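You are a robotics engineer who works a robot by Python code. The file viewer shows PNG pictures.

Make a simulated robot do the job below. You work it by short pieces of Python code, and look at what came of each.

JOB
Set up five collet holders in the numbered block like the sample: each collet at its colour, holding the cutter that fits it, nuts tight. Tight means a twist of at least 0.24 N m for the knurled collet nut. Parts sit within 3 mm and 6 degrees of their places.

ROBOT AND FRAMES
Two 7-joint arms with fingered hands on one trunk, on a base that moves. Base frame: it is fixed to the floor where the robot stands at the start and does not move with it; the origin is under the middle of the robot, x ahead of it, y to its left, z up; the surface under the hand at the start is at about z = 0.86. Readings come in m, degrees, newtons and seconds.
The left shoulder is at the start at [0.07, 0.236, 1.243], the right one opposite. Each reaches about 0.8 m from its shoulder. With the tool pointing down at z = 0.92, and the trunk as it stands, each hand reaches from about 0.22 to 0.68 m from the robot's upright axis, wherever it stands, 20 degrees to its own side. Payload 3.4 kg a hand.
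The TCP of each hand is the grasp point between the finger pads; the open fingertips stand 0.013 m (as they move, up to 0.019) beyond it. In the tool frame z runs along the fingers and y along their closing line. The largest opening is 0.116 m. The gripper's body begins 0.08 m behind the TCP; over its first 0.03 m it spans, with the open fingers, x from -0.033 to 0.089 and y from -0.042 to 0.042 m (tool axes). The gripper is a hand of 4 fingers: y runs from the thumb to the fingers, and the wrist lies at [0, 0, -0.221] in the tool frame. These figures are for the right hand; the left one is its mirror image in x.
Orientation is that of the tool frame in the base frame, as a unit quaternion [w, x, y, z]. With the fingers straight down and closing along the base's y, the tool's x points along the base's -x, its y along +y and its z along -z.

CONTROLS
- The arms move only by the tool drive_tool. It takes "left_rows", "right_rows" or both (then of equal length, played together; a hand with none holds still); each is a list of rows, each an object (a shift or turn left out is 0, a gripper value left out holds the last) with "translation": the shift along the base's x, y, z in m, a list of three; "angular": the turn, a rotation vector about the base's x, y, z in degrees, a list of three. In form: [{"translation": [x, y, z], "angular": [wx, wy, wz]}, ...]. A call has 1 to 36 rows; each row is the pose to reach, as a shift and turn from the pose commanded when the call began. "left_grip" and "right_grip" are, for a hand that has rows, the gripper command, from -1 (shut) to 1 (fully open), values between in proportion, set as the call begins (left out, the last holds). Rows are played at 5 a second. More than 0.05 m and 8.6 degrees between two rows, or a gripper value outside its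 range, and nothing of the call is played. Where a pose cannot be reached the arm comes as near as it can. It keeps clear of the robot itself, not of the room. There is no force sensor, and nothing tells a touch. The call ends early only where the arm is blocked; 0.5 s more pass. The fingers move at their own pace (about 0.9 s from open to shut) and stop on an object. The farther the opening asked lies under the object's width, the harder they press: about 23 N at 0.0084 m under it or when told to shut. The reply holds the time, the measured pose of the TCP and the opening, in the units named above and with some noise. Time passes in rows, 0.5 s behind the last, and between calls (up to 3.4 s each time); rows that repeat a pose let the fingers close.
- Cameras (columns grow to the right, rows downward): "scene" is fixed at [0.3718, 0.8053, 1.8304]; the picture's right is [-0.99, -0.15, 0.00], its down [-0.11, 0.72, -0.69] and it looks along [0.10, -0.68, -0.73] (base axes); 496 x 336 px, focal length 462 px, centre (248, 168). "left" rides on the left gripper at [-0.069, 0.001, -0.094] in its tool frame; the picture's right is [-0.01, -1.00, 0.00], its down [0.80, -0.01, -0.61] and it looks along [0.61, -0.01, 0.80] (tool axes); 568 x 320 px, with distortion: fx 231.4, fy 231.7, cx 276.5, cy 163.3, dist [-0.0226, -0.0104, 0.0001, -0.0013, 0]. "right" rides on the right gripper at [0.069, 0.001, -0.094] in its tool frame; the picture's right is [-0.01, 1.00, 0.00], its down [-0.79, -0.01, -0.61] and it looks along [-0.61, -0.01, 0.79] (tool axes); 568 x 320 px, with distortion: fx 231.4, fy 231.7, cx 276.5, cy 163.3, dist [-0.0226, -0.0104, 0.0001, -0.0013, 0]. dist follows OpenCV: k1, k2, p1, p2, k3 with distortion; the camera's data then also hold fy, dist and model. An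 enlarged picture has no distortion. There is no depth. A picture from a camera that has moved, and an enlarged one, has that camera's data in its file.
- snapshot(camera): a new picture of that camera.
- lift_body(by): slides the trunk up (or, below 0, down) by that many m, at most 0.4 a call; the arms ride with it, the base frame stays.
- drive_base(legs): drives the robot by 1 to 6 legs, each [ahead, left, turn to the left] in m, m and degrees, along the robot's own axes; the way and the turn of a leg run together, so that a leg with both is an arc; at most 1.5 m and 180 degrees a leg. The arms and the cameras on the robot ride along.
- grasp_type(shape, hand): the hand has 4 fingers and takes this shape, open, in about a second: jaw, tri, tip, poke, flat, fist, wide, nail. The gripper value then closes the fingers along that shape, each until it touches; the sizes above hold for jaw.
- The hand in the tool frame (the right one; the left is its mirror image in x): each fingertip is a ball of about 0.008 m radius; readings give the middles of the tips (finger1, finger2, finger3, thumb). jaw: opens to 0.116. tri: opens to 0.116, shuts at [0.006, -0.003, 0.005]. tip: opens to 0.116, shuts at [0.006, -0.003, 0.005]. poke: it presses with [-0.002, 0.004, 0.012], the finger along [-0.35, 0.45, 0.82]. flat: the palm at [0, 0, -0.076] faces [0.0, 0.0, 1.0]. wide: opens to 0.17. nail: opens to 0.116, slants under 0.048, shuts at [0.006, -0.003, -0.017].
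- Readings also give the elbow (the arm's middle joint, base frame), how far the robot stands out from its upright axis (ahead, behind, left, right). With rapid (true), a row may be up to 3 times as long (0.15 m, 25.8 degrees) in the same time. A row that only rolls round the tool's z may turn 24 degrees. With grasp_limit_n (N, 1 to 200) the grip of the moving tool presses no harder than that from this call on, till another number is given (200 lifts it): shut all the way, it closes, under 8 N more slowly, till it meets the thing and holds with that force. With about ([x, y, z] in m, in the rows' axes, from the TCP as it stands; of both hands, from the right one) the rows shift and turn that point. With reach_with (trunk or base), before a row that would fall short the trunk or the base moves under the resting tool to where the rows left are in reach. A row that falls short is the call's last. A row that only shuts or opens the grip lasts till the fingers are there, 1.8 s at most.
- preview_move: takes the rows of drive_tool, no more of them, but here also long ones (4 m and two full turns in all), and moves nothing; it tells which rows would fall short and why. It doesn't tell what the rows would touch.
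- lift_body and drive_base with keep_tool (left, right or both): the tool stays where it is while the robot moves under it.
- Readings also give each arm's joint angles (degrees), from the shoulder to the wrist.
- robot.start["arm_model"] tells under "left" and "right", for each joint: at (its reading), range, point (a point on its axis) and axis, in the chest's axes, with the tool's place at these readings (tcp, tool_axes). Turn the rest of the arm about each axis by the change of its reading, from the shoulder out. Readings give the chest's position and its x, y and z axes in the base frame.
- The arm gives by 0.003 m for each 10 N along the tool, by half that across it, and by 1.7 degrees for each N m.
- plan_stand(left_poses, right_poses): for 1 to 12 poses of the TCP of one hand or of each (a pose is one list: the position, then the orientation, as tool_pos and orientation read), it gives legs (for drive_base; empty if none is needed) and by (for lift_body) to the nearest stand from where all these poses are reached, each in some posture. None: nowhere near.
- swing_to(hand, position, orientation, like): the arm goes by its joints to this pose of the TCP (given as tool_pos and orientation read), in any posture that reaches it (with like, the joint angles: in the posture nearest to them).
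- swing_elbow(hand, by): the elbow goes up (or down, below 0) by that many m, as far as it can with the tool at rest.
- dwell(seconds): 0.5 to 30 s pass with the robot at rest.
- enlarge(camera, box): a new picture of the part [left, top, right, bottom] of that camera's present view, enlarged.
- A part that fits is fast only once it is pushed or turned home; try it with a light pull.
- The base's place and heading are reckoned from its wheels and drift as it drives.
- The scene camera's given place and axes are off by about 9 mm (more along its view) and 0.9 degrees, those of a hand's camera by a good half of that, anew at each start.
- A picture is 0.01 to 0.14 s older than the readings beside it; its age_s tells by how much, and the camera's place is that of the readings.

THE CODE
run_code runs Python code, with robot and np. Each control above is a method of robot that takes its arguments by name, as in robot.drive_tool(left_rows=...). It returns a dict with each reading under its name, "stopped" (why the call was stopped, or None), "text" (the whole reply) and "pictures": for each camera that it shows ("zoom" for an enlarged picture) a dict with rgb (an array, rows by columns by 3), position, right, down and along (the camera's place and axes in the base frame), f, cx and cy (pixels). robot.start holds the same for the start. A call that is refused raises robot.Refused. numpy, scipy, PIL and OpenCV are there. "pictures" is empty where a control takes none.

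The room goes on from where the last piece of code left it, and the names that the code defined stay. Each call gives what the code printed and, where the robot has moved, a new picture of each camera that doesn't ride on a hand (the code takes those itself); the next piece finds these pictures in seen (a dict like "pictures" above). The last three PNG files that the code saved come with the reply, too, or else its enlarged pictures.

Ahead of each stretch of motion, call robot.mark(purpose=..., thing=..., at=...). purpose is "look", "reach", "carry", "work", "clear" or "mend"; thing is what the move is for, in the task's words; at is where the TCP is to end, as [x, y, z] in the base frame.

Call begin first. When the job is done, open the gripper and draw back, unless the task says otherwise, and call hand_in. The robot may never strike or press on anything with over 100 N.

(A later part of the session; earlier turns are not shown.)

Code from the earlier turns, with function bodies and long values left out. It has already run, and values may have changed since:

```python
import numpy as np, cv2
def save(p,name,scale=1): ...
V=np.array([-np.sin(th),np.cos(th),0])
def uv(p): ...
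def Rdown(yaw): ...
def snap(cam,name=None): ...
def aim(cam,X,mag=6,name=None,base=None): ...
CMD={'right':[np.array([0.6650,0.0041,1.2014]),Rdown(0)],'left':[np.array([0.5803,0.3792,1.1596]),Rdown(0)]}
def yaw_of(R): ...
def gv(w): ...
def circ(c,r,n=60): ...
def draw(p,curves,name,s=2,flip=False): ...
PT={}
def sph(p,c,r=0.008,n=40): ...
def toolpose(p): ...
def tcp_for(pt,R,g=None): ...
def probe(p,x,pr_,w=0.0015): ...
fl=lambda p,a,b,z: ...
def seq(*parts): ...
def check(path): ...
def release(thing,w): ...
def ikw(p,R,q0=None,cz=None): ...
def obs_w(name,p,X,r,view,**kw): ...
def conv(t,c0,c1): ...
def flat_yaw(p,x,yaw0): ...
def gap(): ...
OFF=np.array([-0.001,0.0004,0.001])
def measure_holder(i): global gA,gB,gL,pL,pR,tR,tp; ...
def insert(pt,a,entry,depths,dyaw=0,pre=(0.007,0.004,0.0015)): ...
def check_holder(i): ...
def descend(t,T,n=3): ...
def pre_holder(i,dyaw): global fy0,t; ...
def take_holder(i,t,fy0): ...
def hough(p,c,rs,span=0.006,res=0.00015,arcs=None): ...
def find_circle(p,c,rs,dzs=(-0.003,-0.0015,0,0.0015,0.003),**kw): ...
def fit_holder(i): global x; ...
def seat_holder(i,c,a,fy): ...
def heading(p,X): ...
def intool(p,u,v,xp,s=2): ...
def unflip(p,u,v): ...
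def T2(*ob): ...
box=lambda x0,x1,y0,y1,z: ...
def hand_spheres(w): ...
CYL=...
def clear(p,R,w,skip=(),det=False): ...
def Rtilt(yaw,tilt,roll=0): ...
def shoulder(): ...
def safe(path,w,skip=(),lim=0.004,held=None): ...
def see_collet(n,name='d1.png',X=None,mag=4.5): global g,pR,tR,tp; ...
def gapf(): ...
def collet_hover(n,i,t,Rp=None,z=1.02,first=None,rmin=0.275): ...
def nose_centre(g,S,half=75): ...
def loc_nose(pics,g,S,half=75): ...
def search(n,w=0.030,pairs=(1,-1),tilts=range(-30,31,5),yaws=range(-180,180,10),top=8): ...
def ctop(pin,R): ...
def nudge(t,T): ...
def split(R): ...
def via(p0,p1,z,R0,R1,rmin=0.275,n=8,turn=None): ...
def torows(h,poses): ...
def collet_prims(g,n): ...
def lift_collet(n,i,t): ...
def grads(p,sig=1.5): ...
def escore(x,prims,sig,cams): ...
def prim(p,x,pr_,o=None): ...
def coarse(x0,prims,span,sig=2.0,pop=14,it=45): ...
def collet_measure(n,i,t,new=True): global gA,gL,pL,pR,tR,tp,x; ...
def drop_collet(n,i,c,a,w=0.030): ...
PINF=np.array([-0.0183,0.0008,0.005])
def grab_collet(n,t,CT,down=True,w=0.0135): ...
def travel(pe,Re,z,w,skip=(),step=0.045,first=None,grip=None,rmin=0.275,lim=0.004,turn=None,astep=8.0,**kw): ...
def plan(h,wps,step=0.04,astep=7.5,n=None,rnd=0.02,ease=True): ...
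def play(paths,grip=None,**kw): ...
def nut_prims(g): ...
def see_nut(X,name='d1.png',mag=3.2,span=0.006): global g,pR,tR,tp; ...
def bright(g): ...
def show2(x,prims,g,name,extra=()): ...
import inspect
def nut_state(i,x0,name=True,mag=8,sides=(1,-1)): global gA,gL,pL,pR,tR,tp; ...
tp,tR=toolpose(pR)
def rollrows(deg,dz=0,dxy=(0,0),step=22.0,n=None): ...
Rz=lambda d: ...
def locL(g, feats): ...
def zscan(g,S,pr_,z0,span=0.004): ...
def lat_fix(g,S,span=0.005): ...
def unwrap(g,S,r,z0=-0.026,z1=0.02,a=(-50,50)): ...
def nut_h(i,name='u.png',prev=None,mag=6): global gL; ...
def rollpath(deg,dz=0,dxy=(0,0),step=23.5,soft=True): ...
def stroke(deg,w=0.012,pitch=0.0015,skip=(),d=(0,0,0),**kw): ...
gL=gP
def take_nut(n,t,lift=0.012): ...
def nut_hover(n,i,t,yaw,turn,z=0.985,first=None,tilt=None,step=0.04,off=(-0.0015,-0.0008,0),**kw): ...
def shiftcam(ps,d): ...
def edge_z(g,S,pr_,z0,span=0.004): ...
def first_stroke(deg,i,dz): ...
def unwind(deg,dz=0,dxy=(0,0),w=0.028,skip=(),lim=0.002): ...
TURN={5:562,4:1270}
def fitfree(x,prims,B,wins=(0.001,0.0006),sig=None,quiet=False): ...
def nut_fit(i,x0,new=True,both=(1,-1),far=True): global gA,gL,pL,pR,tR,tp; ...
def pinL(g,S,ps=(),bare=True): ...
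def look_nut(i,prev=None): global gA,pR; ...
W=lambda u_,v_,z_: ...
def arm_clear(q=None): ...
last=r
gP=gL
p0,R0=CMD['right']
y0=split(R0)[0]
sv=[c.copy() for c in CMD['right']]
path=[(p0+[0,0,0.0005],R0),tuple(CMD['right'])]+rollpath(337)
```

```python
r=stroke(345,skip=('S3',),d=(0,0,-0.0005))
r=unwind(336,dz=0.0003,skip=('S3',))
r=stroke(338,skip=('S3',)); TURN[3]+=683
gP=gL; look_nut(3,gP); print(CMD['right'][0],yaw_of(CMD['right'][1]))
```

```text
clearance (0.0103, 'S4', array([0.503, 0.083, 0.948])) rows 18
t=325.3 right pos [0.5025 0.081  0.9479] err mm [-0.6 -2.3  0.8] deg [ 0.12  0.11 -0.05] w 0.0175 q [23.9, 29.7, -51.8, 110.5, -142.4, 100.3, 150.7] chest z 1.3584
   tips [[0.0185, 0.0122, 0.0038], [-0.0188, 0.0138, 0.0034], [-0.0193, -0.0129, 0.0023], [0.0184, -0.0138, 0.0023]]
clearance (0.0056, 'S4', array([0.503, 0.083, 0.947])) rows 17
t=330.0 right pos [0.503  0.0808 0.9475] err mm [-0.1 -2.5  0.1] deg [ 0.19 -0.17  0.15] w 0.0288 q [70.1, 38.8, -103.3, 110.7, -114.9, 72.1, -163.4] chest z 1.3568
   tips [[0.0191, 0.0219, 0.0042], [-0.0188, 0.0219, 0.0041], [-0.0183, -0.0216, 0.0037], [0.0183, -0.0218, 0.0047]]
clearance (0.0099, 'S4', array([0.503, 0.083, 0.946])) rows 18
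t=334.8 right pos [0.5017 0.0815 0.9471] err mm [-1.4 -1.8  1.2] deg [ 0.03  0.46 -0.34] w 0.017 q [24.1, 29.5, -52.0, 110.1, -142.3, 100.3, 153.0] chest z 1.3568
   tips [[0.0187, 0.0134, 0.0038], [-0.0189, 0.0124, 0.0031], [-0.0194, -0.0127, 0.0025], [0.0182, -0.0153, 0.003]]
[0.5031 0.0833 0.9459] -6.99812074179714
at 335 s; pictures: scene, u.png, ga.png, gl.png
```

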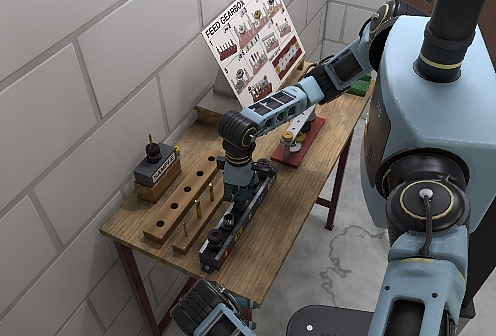

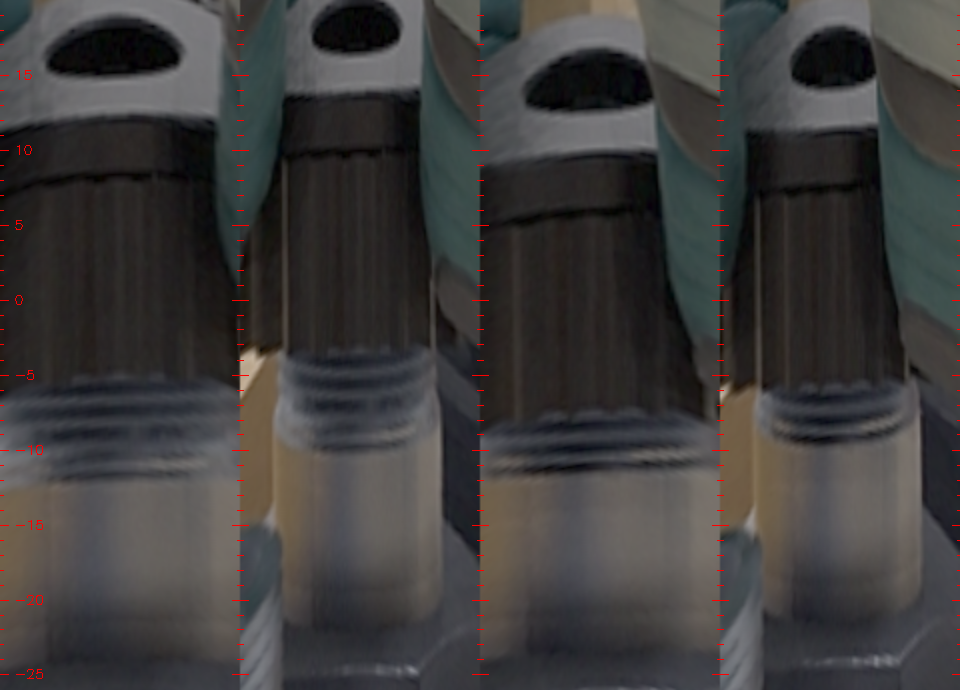

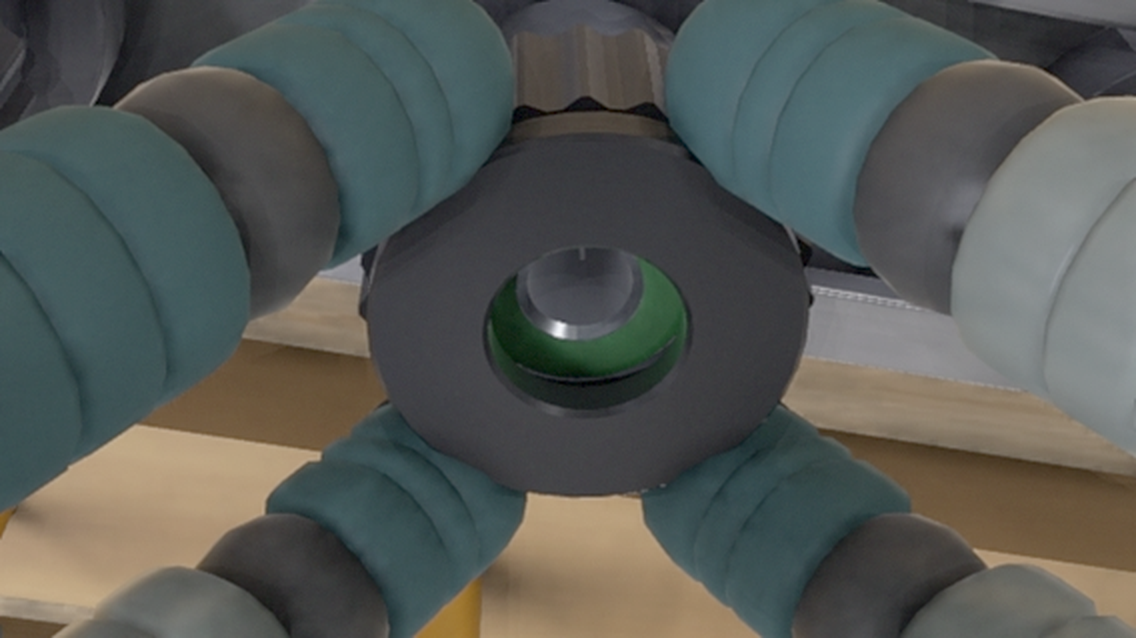

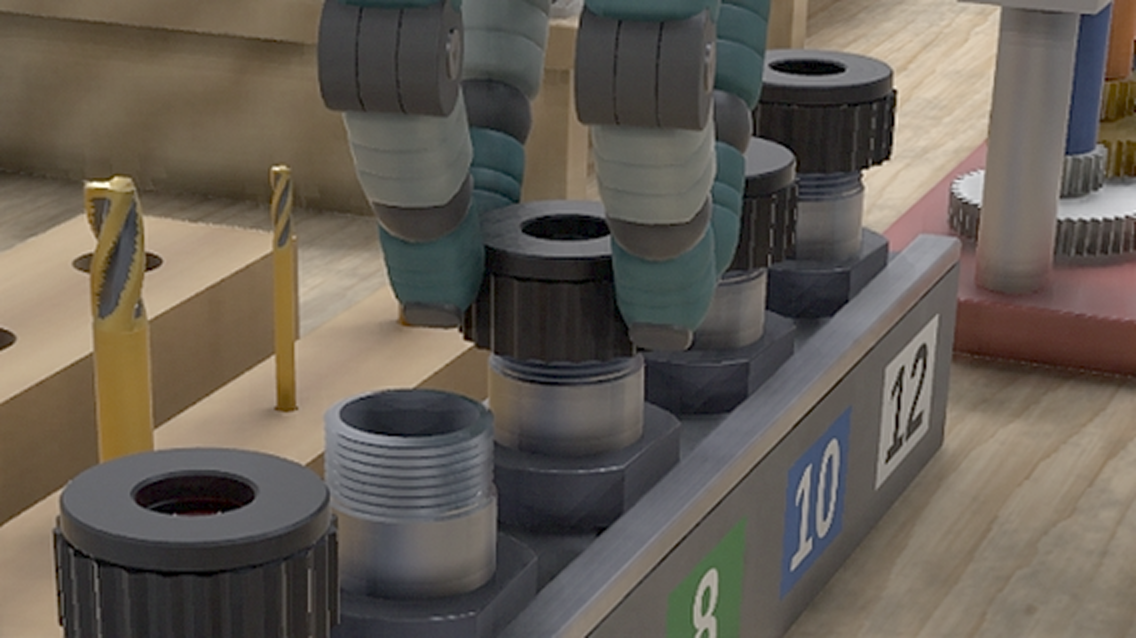

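```python
CYL['S3']=(CYL['S3'][0],CYL['S3'][1],0.018,0.9488)
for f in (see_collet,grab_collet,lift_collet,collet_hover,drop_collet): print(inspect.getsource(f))
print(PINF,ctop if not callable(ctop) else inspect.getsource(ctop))
search('yel',w=0.030,pairs=(-1,),tilts=range(-20,1,2),yaws=range(-60,61,5),top=8)
```

```text
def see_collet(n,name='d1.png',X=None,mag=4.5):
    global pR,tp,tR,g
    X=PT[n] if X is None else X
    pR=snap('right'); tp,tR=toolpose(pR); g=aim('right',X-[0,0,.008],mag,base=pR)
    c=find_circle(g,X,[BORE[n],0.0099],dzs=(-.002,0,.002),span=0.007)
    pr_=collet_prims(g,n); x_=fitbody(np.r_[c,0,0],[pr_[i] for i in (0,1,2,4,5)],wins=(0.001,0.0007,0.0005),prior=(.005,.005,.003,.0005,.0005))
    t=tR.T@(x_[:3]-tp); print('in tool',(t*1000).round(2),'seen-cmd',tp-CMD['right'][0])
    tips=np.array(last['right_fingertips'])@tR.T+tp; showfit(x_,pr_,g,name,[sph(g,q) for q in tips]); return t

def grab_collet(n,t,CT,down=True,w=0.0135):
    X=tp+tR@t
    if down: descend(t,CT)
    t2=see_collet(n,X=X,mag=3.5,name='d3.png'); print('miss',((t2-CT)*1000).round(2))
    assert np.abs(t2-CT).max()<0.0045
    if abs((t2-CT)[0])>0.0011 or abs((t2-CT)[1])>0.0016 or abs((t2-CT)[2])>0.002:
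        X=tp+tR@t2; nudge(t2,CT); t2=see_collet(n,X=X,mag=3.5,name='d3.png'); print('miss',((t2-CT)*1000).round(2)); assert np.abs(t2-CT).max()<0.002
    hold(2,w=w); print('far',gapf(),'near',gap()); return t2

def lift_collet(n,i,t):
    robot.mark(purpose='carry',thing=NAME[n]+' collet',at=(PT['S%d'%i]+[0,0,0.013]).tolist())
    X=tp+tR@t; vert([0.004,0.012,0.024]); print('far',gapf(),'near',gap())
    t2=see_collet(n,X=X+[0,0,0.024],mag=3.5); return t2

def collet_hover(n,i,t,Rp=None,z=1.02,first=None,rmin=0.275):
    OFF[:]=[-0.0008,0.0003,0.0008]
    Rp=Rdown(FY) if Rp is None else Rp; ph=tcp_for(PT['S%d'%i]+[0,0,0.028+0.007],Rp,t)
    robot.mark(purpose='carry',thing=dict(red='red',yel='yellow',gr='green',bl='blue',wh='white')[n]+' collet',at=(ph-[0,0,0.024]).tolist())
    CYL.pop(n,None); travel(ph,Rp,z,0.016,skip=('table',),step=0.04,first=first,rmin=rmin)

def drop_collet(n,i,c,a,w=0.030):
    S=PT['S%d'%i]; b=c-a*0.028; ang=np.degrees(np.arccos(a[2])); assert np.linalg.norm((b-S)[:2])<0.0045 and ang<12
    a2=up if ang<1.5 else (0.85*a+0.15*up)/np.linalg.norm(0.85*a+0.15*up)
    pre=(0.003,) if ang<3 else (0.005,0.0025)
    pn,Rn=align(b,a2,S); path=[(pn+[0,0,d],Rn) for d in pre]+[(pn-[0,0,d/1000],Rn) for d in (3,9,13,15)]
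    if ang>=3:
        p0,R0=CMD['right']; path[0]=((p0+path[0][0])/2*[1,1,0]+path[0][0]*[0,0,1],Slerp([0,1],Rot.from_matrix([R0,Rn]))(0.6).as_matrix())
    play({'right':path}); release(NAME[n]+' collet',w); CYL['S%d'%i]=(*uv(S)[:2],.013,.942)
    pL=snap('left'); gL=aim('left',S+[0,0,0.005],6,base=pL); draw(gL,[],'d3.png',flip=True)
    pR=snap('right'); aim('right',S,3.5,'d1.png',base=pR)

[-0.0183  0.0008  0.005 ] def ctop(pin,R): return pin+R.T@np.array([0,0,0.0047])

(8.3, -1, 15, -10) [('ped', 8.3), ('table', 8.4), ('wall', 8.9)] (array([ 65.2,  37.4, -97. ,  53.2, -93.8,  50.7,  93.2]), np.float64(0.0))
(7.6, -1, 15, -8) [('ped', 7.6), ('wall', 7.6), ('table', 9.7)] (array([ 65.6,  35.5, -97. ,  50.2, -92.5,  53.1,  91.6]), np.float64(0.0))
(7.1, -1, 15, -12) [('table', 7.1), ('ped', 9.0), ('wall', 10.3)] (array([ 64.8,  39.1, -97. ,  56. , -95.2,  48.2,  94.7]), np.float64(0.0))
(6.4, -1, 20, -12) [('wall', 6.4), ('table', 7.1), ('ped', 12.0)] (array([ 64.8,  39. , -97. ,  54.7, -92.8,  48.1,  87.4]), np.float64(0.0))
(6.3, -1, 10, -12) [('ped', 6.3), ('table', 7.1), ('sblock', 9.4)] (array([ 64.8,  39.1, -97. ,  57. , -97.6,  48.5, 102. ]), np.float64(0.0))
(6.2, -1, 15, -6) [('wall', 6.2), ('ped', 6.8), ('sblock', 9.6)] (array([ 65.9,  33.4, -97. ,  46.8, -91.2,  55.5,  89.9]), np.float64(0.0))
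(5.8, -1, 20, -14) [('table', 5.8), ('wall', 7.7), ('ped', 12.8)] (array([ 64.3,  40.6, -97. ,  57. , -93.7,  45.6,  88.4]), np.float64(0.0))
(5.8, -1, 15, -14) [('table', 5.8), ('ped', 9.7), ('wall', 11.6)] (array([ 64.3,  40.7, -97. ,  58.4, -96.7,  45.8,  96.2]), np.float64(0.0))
at 335 s; pictures: none, as the robot has not moved
```

```python
for yaw in (10,15,25,35,45,55,71,110,140,161):
    R=Rtilt(yaw,-10); CT=ctop(PINF,R); p=tcp_for(PT['S2']+[0,0,0.013],R,CT)
    print(yaw,clear(p,R,0.016,('S2',),True)[:2],clear(p,R,0.028,('S2',),True)[:2],ikw(p,R)[0][6])
Rp=Rtilt(15,-10); CT=ctop(PINF,Rp); pg=tcp_for(PT['yel'],Rp,CT)
for dz in (0,.02,.04,.06,.08,.1,.12): print(dz,clear(pg+[0,0,dz],Rp,0.030,('yel',),True))
```

```text
10 [('S3', 5.9), ('S1', 19.1)] [('S3', 2.0), ('S1', 15.6)] 166.5
15 [('S3', 3.1), ('S1', 20.6)] [('S3', -1.5), ('S1', 17.4)] 161.0
25 [('S3', -2.2), ('F3', 20.5)] [('S3', -5.8), ('F3', 18.7)] 149.8
35 [('S3', -4.9), ('F3', 19.1)] [('S3', -6.2), ('F3', 18.2)] 138.3
45 [('S3', -4.2), ('F3', 18.7)] [('S3', -4.4), ('F3', 18.3)] 126.5
55 [('S3', -0.0), ('F3', 19.0)] [('S3', 1.3), ('F3', 19.1)] 114.4
71 [('S3', 6.5), ('F3', 20.9)] [('S3', 9.6), ('F3', 22.4)] 94.7
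110 [('S3', -2.9), ('F3', 20.1)] [('S3', -5.8), ('F3', 18.6)] 47.4
140 [('S3', 14.3), ('S1', 16.7)] [('S3', 10.2), ('S1', 13.0)] 14.2
161 [('S1', 13.3), ('S3', 17.6)] [('S1', 8.7), ('S3', 13.5)] -7.0
0 [('wall', 6.5), ('ped', 6.8), ('table', 8.7)]
0.02 [('wall', 6.5), ('sblock', 9.6), ('ped', 14.5)]
0.04 [('wall', 6.5), ('sblock', 11.9), ('ped', 22.3)]
0.06 [('wall', 6.5), ('sblock', 19.6), ('ped', 30.8)]
0.08 [('wall', 6.5), ('sblock', 27.5), ('ped', 44.5)]
0.1 [('wall', 6.5), ('sblock', 35.9), ('snut', 57.0)]
0.12 [('wall', 6.5), ('sblock', 49.3), ('snut', 64.3)]
at 335 s; pictures: none, as the robot has not moved
```

```python
release('collet nut',0.030)
OFF[:]=[-0.0013,-0.0025,0.0007]
Rp=Rtilt(14.5,-11); CT=ctop(PINF,Rp); pg=tcp_for(PT['yel'],Rp,CT); pe=pg-Rp[:,2]*0.022
robot.mark(purpose='reach',thing='yellow collet',at=pg.tolist())
p0,R0=CMD['right']; pa=pg-Rp[:,2]*0.10-V*0.012
path=seq(([(p0+[0,0,0.018],None)],dict(step=0.009,ease=False)),([(p0+[0,0,0.045],None)]+via(p0,pa,0.992,R0,Rp)+[(pg-Rp[:,2]*0.06,Rp),(pe,Rp)],dict(step=0.035,rnd=0.025,astep=8.4)))
safe(path,0.030,('table','S3','yel')); r=play({'right':path})
arm_clear(); t=see_collet('yel'); pR=snap('right','r.png'); g=aim('scene',PT['yel']+[0,0,0.05],3,'s.png')
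```

```text
t=336.0 right pos [0.5024 0.0811 0.9477] err mm [-0.7 -2.2  1.8] deg [ 0.02  0.34 -0.11] w 0.0293 q [24.2, 29.5, -52.0, 110.2, -142.2, 100.3, 152.9] chest z 1.3568
   tips [[0.0191, 0.023, 0.0051], [-0.0196, 0.0226, 0.0044], [-0.0188, -0.0223, 0.005], [0.0191, -0.0239, 0.0049]]
clearance (0.0088, 'S4', array([0.503, 0.083, 0.949])) rows 17
t=339.8 right pos [ 0.7016 -0.1248  0.9096] err mm [-1.7 -2.2  1.1] deg [ 0.1   0.14 -0.18] w 0.0293 q [39.7, 35.0, -43.3, 62.8, -129.7, 70.6, 89.4] chest z 1.3568
   tips [[0.0191, 0.023, 0.0051], [-0.019, 0.0219, 0.0047], [-0.0188, -0.0223, 0.005], [0.0191, -0.0239, 0.0049]]
elbow [ 0.364 -0.185  1.189] forearm axis to poster 0.11
top [ 0.7231 -0.1192  0.8915] tilt deg [-0.  0.] res mm [(-0.02, 48), (0.08, 22), (-0.0, 24), (0.03, 20), (-0.02, 20)]
in tool [-18.11   0.78  21.23] seen-cmd [-0.0012 -0.0028  0.0004]
at 340 s; pictures: scene, d1.png, r.png, s.png
```

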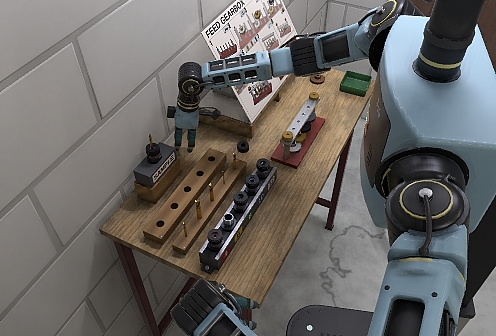

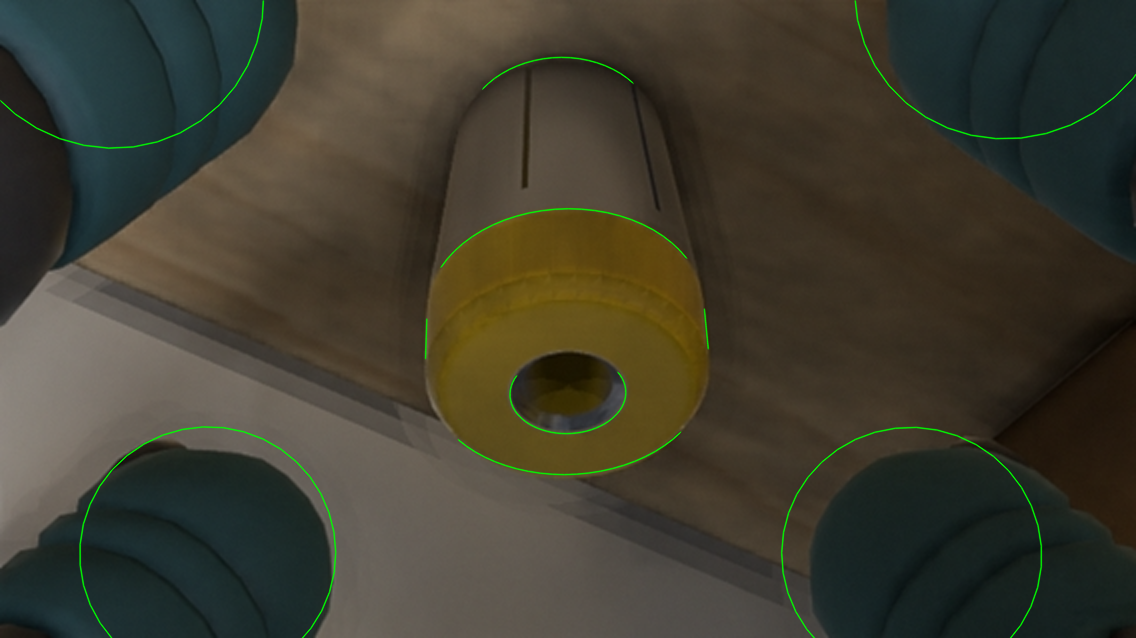

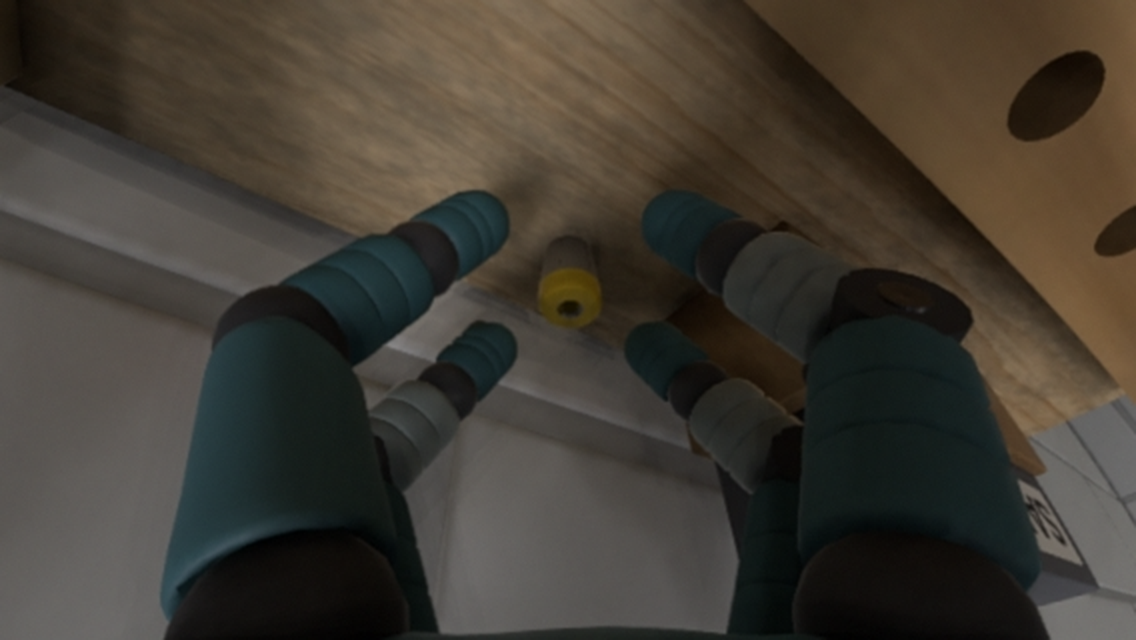

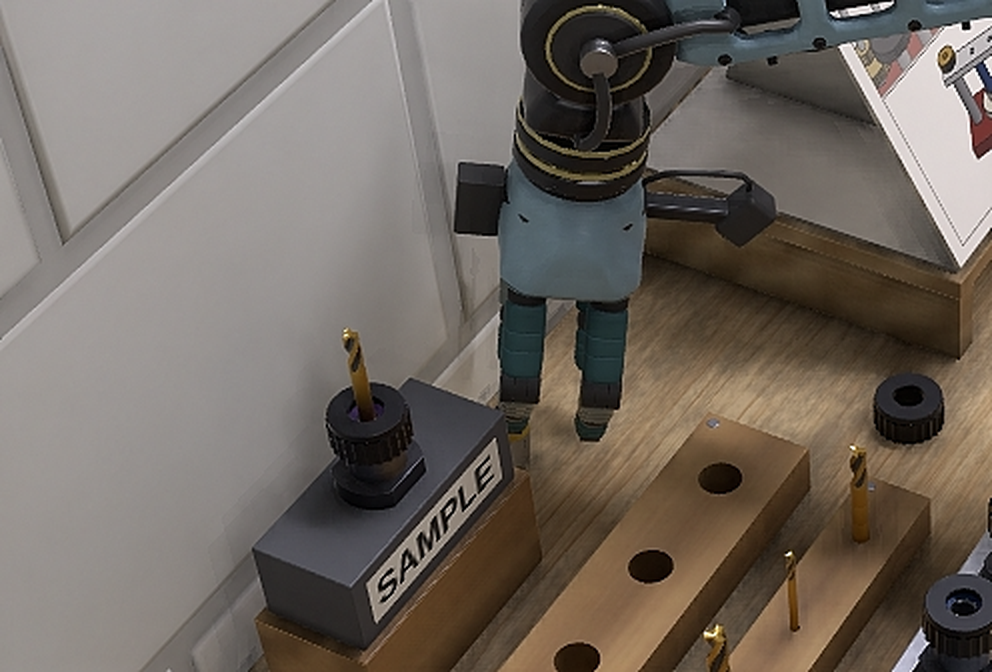

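```python
print(CT); t=grab_collet('yel',t,CT)
```

```text
[-0.0192  0.0008  0.0004]
t=340.7 right pos [ 0.7047 -0.1236  0.8891] err mm [-1.4 -1.8  1.3] deg [ 0.1   0.14 -0.18] w 0.0293 q [40.2, 32.4, -44.0, 57.0, -130.0, 67.4, 87.3] chest z 1.3568
   tips [[0.0191, 0.023, 0.0051], [-0.019, 0.0219, 0.0047], [-0.0188, -0.0223, 0.005], [0.0191, -0.0239, 0.0049]]
top [ 0.7228 -0.1186  0.8917] tilt deg [-0.  0.] res mm [(-0.12, 48), (0.08, 22), (-0.02, 24), (0.05, 20), (-0.01, 20)]
in tool [-18.9    1.15   0.65] seen-cmd [-0.0011 -0.0025  0.0009]
miss [0.3  0.35 0.27]
t=342.3 right pos [ 0.7048 -0.1234  0.8886] err mm [-1.3 -1.6  0.8] deg [ 0.1   0.14 -0.18] w 0.012 q [40.1, 32.4, -44.0, 57.2, -130.1, 67.3, 87.4] chest z 1.3577
   tips [[0.0187, 0.0152, 0.0045], [-0.0194, 0.0178, 0.0059], [-0.0193, -0.0166, 0.0066], [0.0192, -0.0147, 0.0051]]
far 18.4 near 13.9
at 342 s; pictures: scene, d3.png
```

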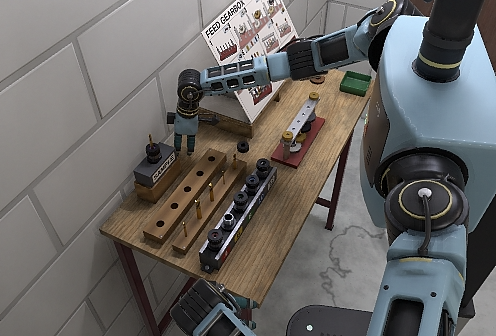

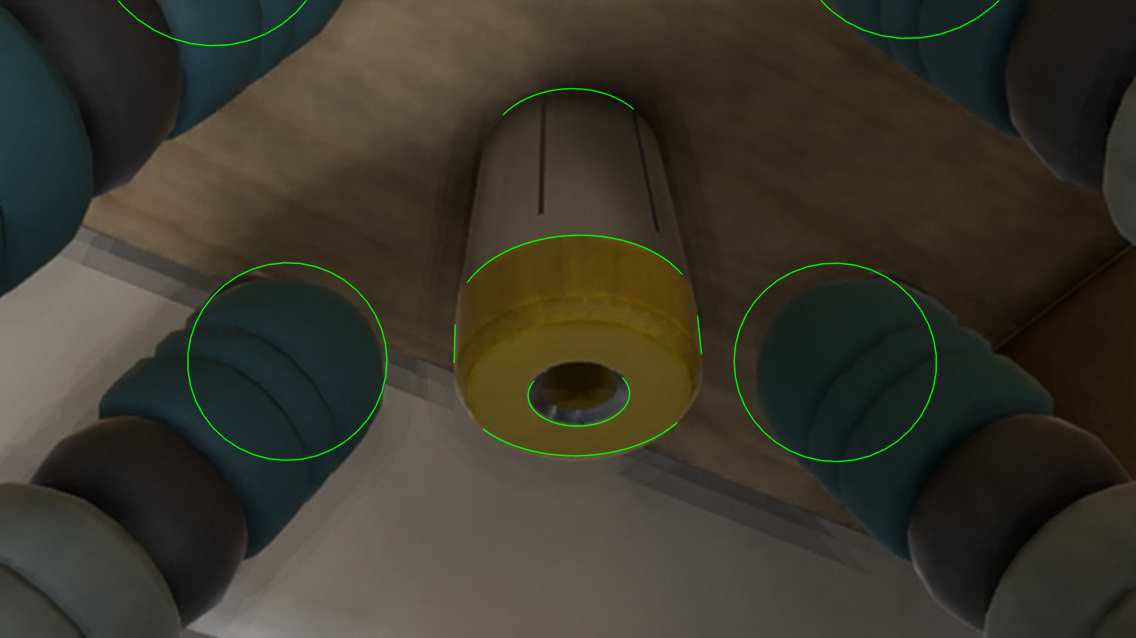

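```python
t=lift_collet('yel',2,t)
```

```text
t=343.5 right pos [ 0.7038 -0.1254  0.9133] err mm [-2.3 -3.6  1.5] deg [ 0.1   0.14 -0.18] w 0.0126 q [40.3, 35.0, -43.4, 62.5, -129.5, 70.9, 89.3] chest z 1.3577
   tips [[0.0187, 0.0152, 0.0045], [-0.019, 0.0142, 0.0052], [-0.0185, -0.0156, 0.0048], [0.0192, -0.0147, 0.0051]]
far 13.8 near 13.9
top [ 0.7149 -0.1252  0.9151] tilt deg [-0.  0.] res mm [(-0.04, 47), (0.05, 22), (0.07, 24), (-0.08, 20), (-0.05, 19)]
in tool [-10.66  -3.52  -0.37] seen-cmd [-0.0022 -0.0025  0.0009]
at 343 s; pictures: scene, d1.png
```

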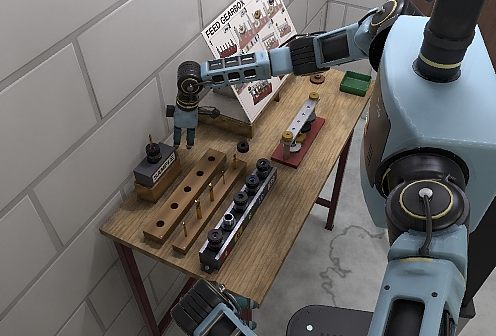

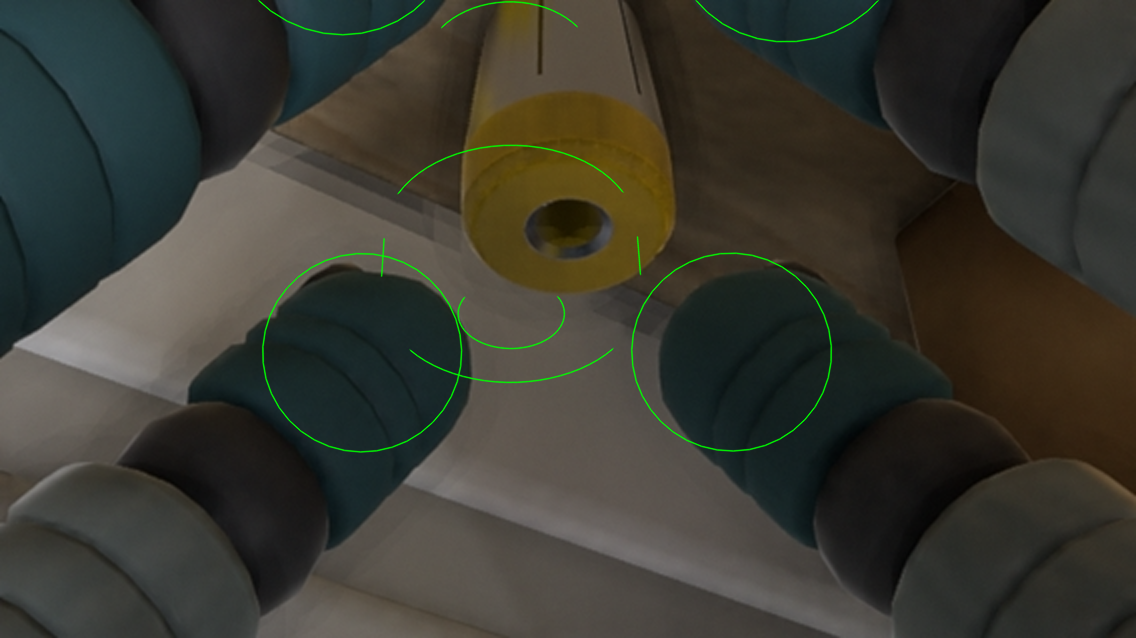

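```python
t=see_collet('yel',X=np.array([0.7228,-0.1186,0.8915])); X=tp+tR@t; print(X, (X-np.array([0.7228,-0.1186,0.8917]))@tR*1000)
pR=snap('right','r.png'); g=aim('scene',PT['yel'],10); draw(g,[circ(PT['yel'],.0099)],'s.png')
```

```text
top [ 0.728  -0.1164  0.8921] tilt deg [-0. -0.] res mm [(-0.05, 48), (0.05, 22), (-0.01, 24), (0.02, 20), (-0.01, 20)]
in tool [-20.9    1.7   25.05] seen-cmd [-0.0022 -0.0025  0.0009]
[ 0.728  -0.1164  0.8921] [-5.5832  0.8802  0.6859]
at 343 s; pictures: d1.png, r.png, s.png
```

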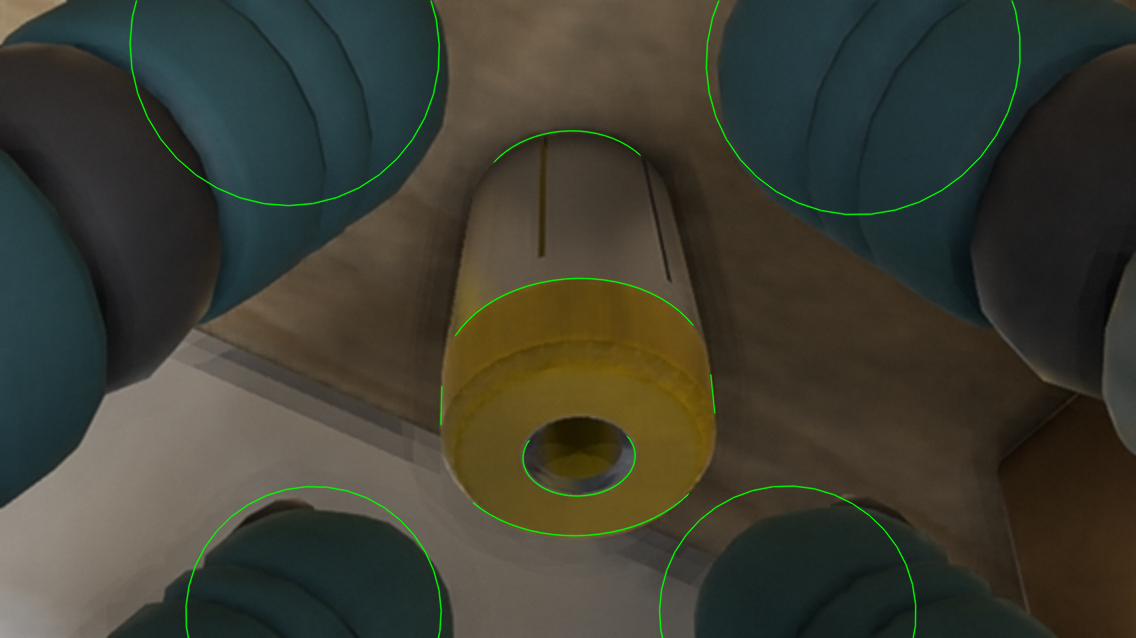

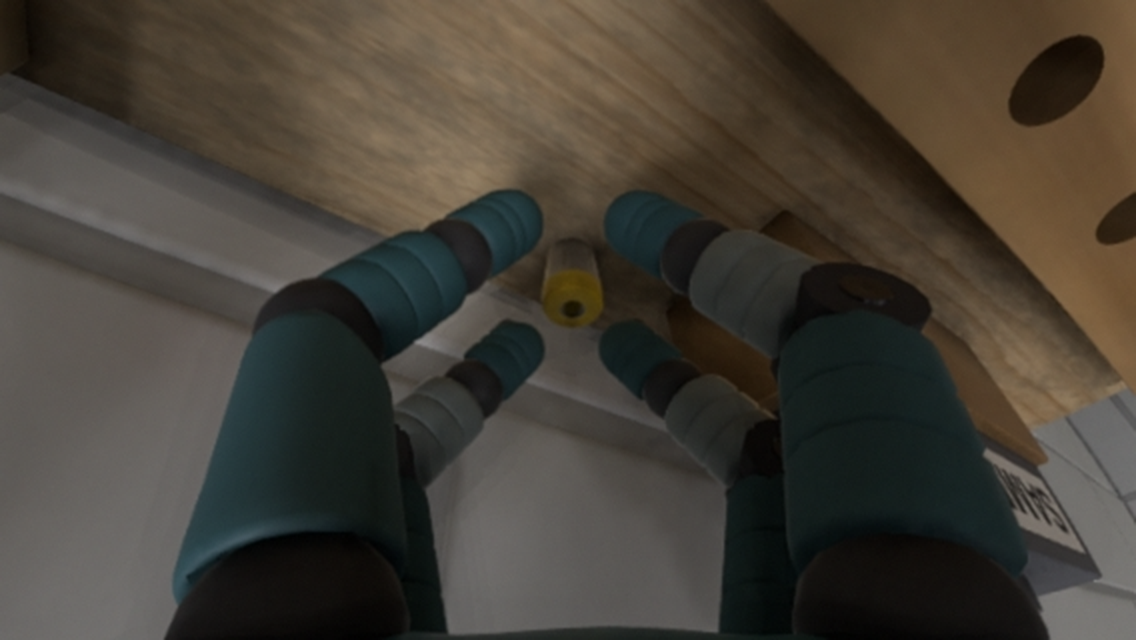

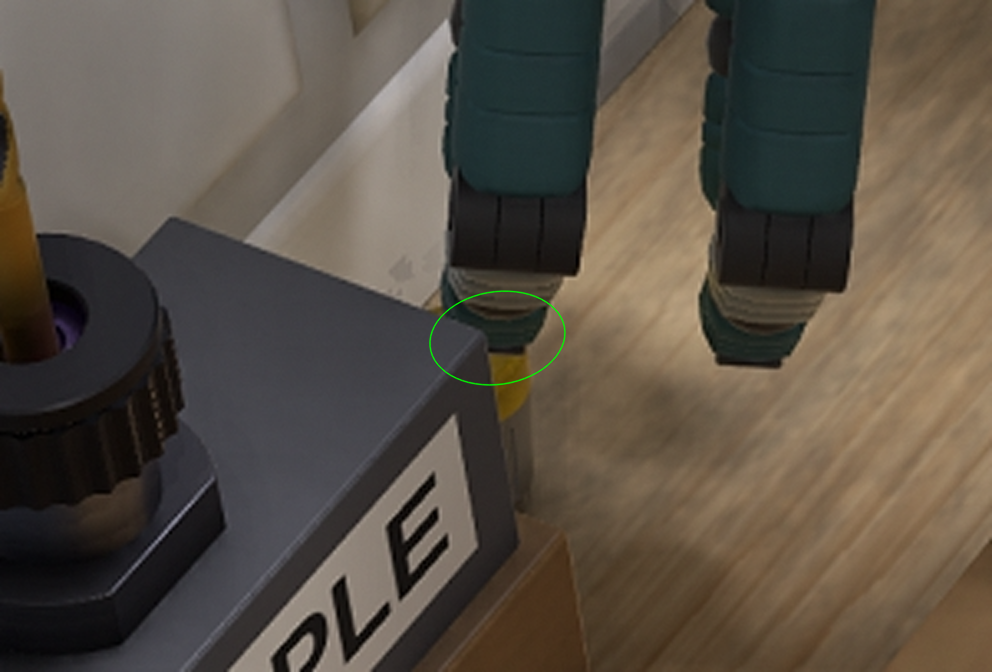

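```python
PT['yel']=X.copy(); CYL['yel']=(*uv(X)[:2],0.0105,0.892); print(uv(X))
out=[]
for w in (0.027,):
  for yaw in np.arange(0,40,2.5):
    for tl in range(-20,-3,2):
        R=Rtilt(yaw,tl); p=PT['yel']-[0,0,0.0062]-R@[-0.0172,0.0008,0.005]
        out.append((round(float(min(clear(p-R[:,2]*dz,R,w,('yel',)) for dz in (0,0.02))*1000),1),yaw,tl,clear(p,R,w,('yel',),True)))
out.sort(reverse=True)
for o in out[:10]: print(o)
g=aim('right',tp+tR@[-0.019,0,0.005],4,base=pR); save(bright(g),'ga.png',2)
```

```text
[0.7271 0.1219 0.8921]
(6.1, np.float64(15.0), -14, [('table', 6.1), ('ped', 6.9), ('wall', 7.1)])
(5.7, np.float64(15.0), -12, [('wall', 5.7), ('ped', 6.2), ('table', 7.4)])
(5.6, np.float64(12.5), -14, [('ped', 5.6), ('table', 6.1), ('sblock', 8.6)])
(5.1, np.float64(17.5), -14, [('wall', 5.1), ('table', 6.1), ('ped', 8.3)])
(5.0, np.float64(12.5), -12, [('ped', 5.0), ('table', 7.4), ('wall', 7.7)])
(4.9, np.float64(17.5), -16, [('table', 4.9), ('wall', 6.4), ('ped', 9.1)])
(4.9, np.float64(15.0), -16, [('table', 4.9), ('ped', 7.6), ('wall', 8.4)])
(4.9, np.float64(12.5), -16, [('table', 4.9), ('ped', 6.2), ('sblock', 9.5)])
(4.9, np.float64(10.0), -16, [('ped', 4.9), ('table', 4.9), ('sblock', 8.0)])
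(4.5, np.float64(20.0), -16, [('wall', 4.5), ('table', 4.9), ('ped', 10.6)])
at 343 s; pictures: ga.png
```

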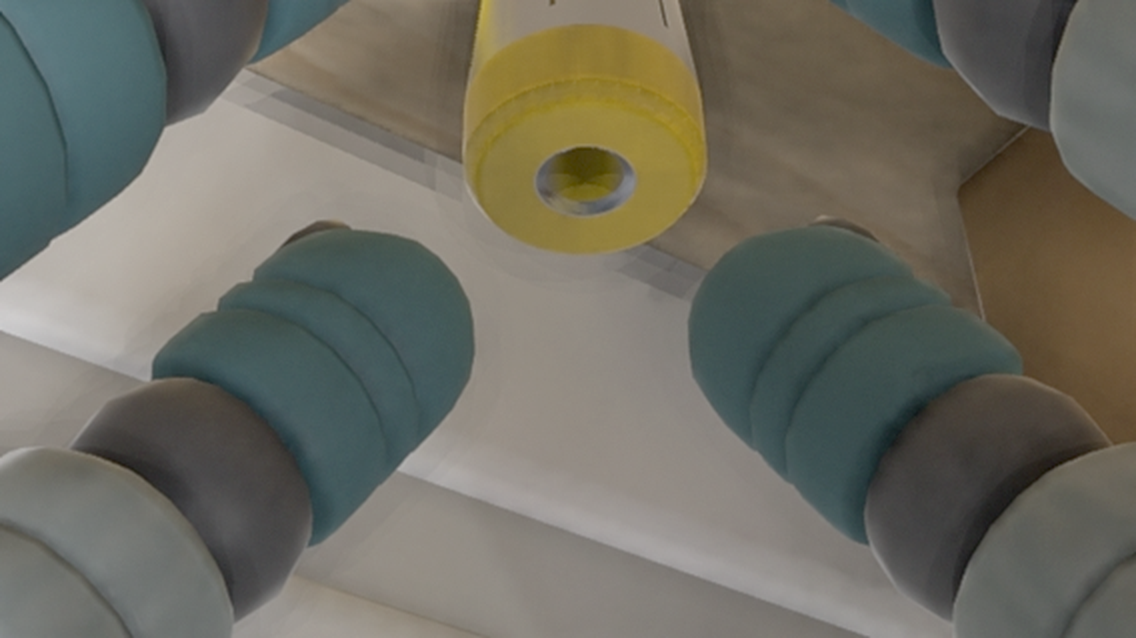

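```python
pR=snap('right'); tp,tR=toolpose(pR); tips=np.array(last['right_fingertips'])@tR.T+tp
xc=np.r_[PT['yel'],0,0]
for cam,mag,nm in (('scene',12,'s.png'),('left',12,'gl.png')):
    g=aim(cam,PT['yel']+[-0.012,0,0.005],mag)
    cur=[sph(g,q) for q in tips]+[prim(g,xc,q)[0] for q in [('arc',0,.0088,0,360),('arc',.008,.0099,-90,90),('arc',.028,.0075,-90,90),('sil',.002,.008,.0099,.0099,1),('sil',.002,.008,.0099,.0099,-1)]]
    draw(bright(g),cur,nm,flip=cam=='left')
g=aim('right',PT['yel']-[0,0,.012],4.5,base=pR); 
pr_=collet_prims(g,'yel'); print([q for _,q in pr_]); print([probe(g,xc,q,0.001) for _,q in pr_])
draw(bright(g),[prim(g,xc,q)[0] for _,q in pr_],'ga.png')
```

```text
[('arc', 0, 0.004, 60, 300), ('arc', 0.0012, 0.0097, 125, 235), ('arc', 0.008, 0.0099, -60, 60), ('arc', 0.028, 0.0075, -50, 50), ('sil', 0.003, 0.007, 0.0099, 0.0099, 1), ('sil', 0.003, 0.007, 0.0099, 0.0099, -1)]
[array([-0.3 , -0.09,  0.04]), array([-0.06,  0.06,  0.23]), array([-0.05, -0.  ,  0.03]), array([0.  , 0.37, 0.44]), array([0.06, 0.06, 0.07]), array([-0.03, -0.01, -0.  ])]
at 343 s; pictures: s.png, gl.png, ga.png
```

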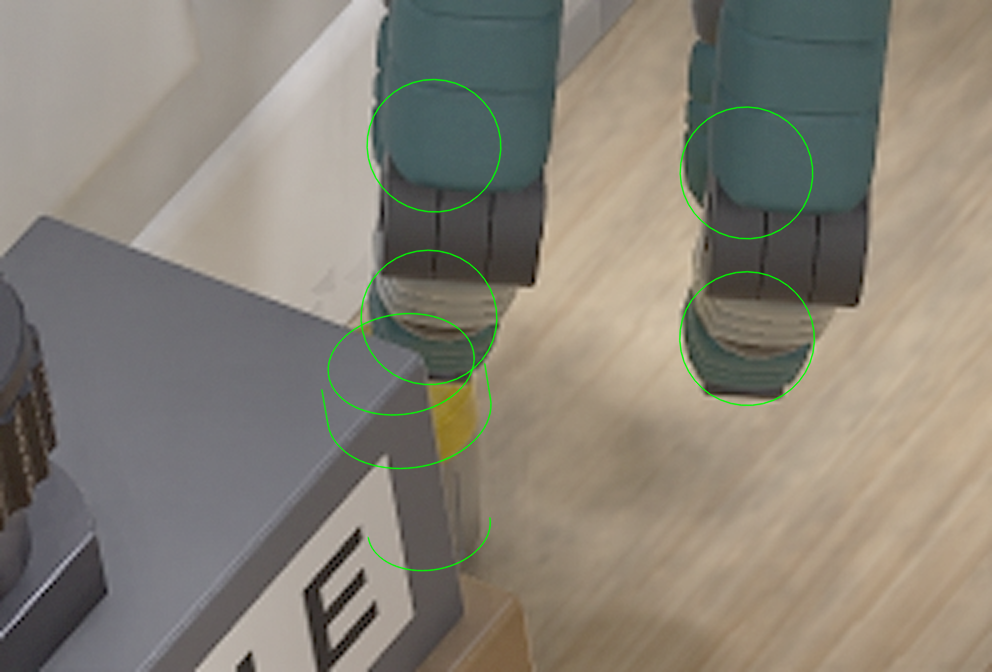

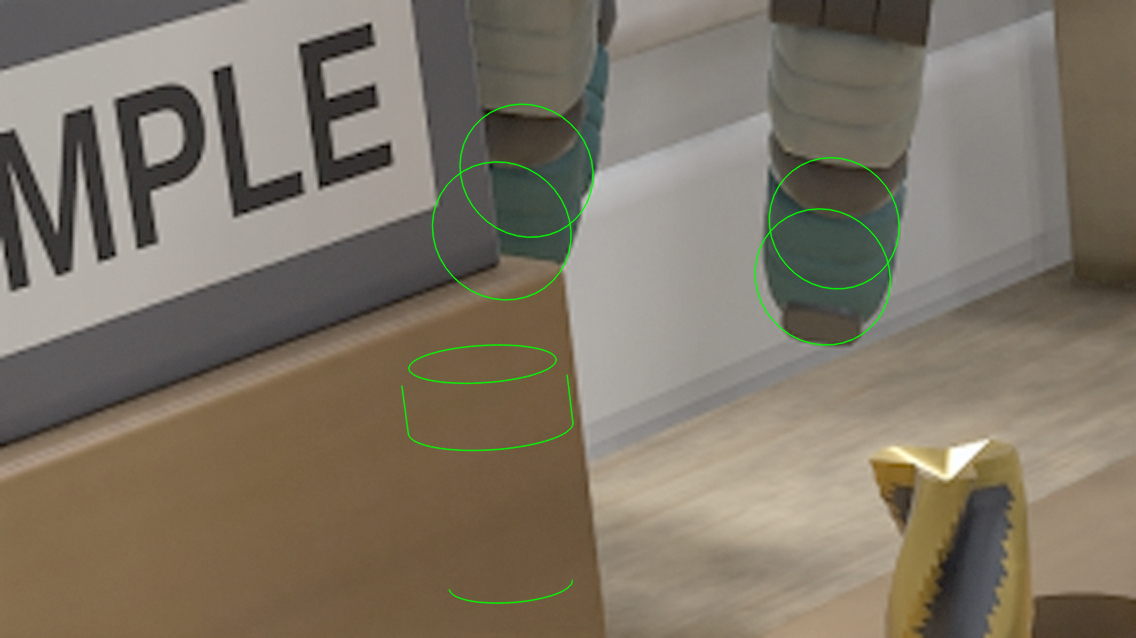

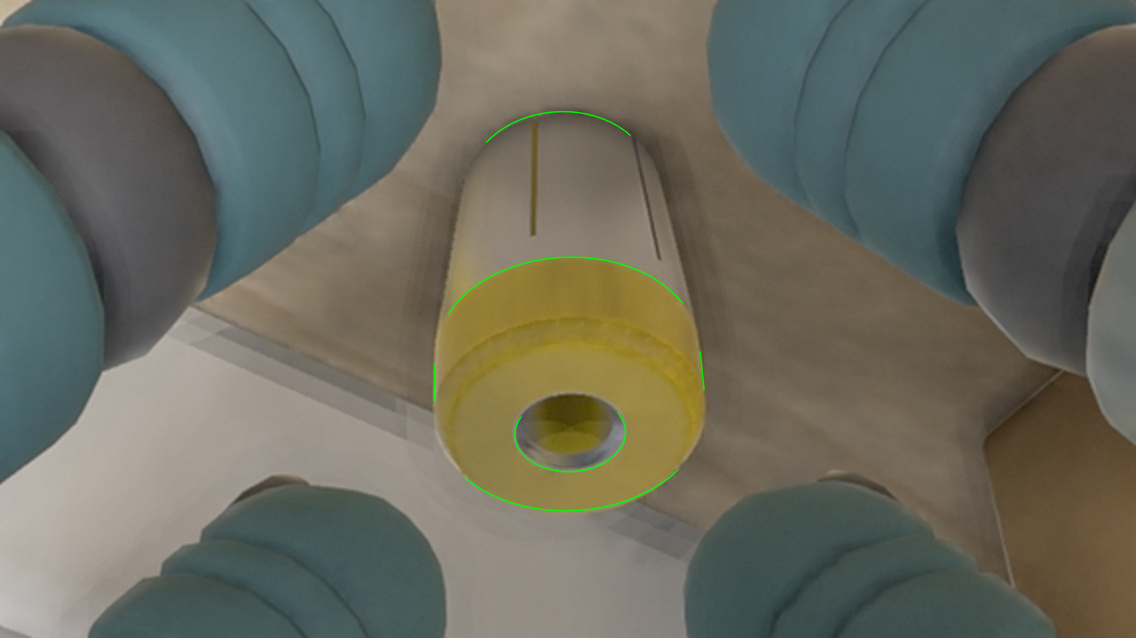

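```python
Rp=Rtilt(15,-12.5); PIN2=np.array([-0.0168,0.0008,0.005]); CT=PIN2+Rp.T@np.array([0,0,0.0075]); print(CT)
t=see_collet('yel'); X=tp+tR@t; p0,R0=CMD['right']; off=tp-p0
pg=X-Rp@CT-off; OFF[:]=off
robot.mark(purpose='mend',thing='yellow collet',at=pg.tolist())
path=[(pg-Rp[:,2]*d,Rp) for d in (0.026,0.018,0.008,0.002,0)]; safe(path,0.027,('yel',),0.003)
r=play({'right':path},{'right':gv(0.027)})
t=see_collet('yel',X=X,mag=3.5); print('miss',(t-CT)*1000)
def scene_over(X,nm='s.png'):
    tips=np.array(last['right_fingertips'])@tR.T+tp; xc=np.r_[X,0,0]; g=aim('scene',X+[-0.012,0,0.005],12)
    draw(bright(g),[sph(g,q) for q in tips]+[prim(g,xc,q)[0] for q in [('arc',.008,.0099,-90,90),('arc',.028,.0075,-90,90),('sil',.002,.008,.0099,.0099,1),('sil',.002,.008,.0099,.0099,-1)]],nm)
scene_over(tp+tR@t)
```

```text
[-0.0184  0.0008 -0.0023]
top [ 0.728  -0.1164  0.8921] tilt deg [-0.  0.] res mm [(-0.09, 48), (0.06, 22), (-0.02, 24), (0.03, 20), (-0.0, 20)]
in tool [-20.89   1.69  25.04] seen-cmd [-0.0022 -0.0025  0.0009]
clearance (0.0057, 'wall', array([ 0.714, -0.119,  0.885])) rows 5
t=345.0 right pos [ 0.7128 -0.1221  0.8861] err mm [-0.7 -3.   1.1] deg [-0.03  0.11 -0.09] w 0.0255 q [40.8, 31.3, -44.2, 54.8, -130.1, 65.0, 85.9] chest z 1.3577
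   tips [[0.0185, 0.0217, 0.0052], [-0.0184, 0.0203, 0.0051], [-0.0189, -0.02, 0.006], [0.0185, -0.0214, 0.0046]]
top [ 0.7288 -0.1172  0.8916] tilt deg [-0. -0.] res mm [(-0.05, 48), (0.21, 22), (0.02, 24), (-0.07, 20), (-0.03, 20)]
in tool [-18.11   1.12  -2.12] seen-cmd [-0.0011 -0.0036  0.0006]
miss [0.3145 0.3184 0.1994]
at 345 s; pictures: scene, d1.png, s.png
```

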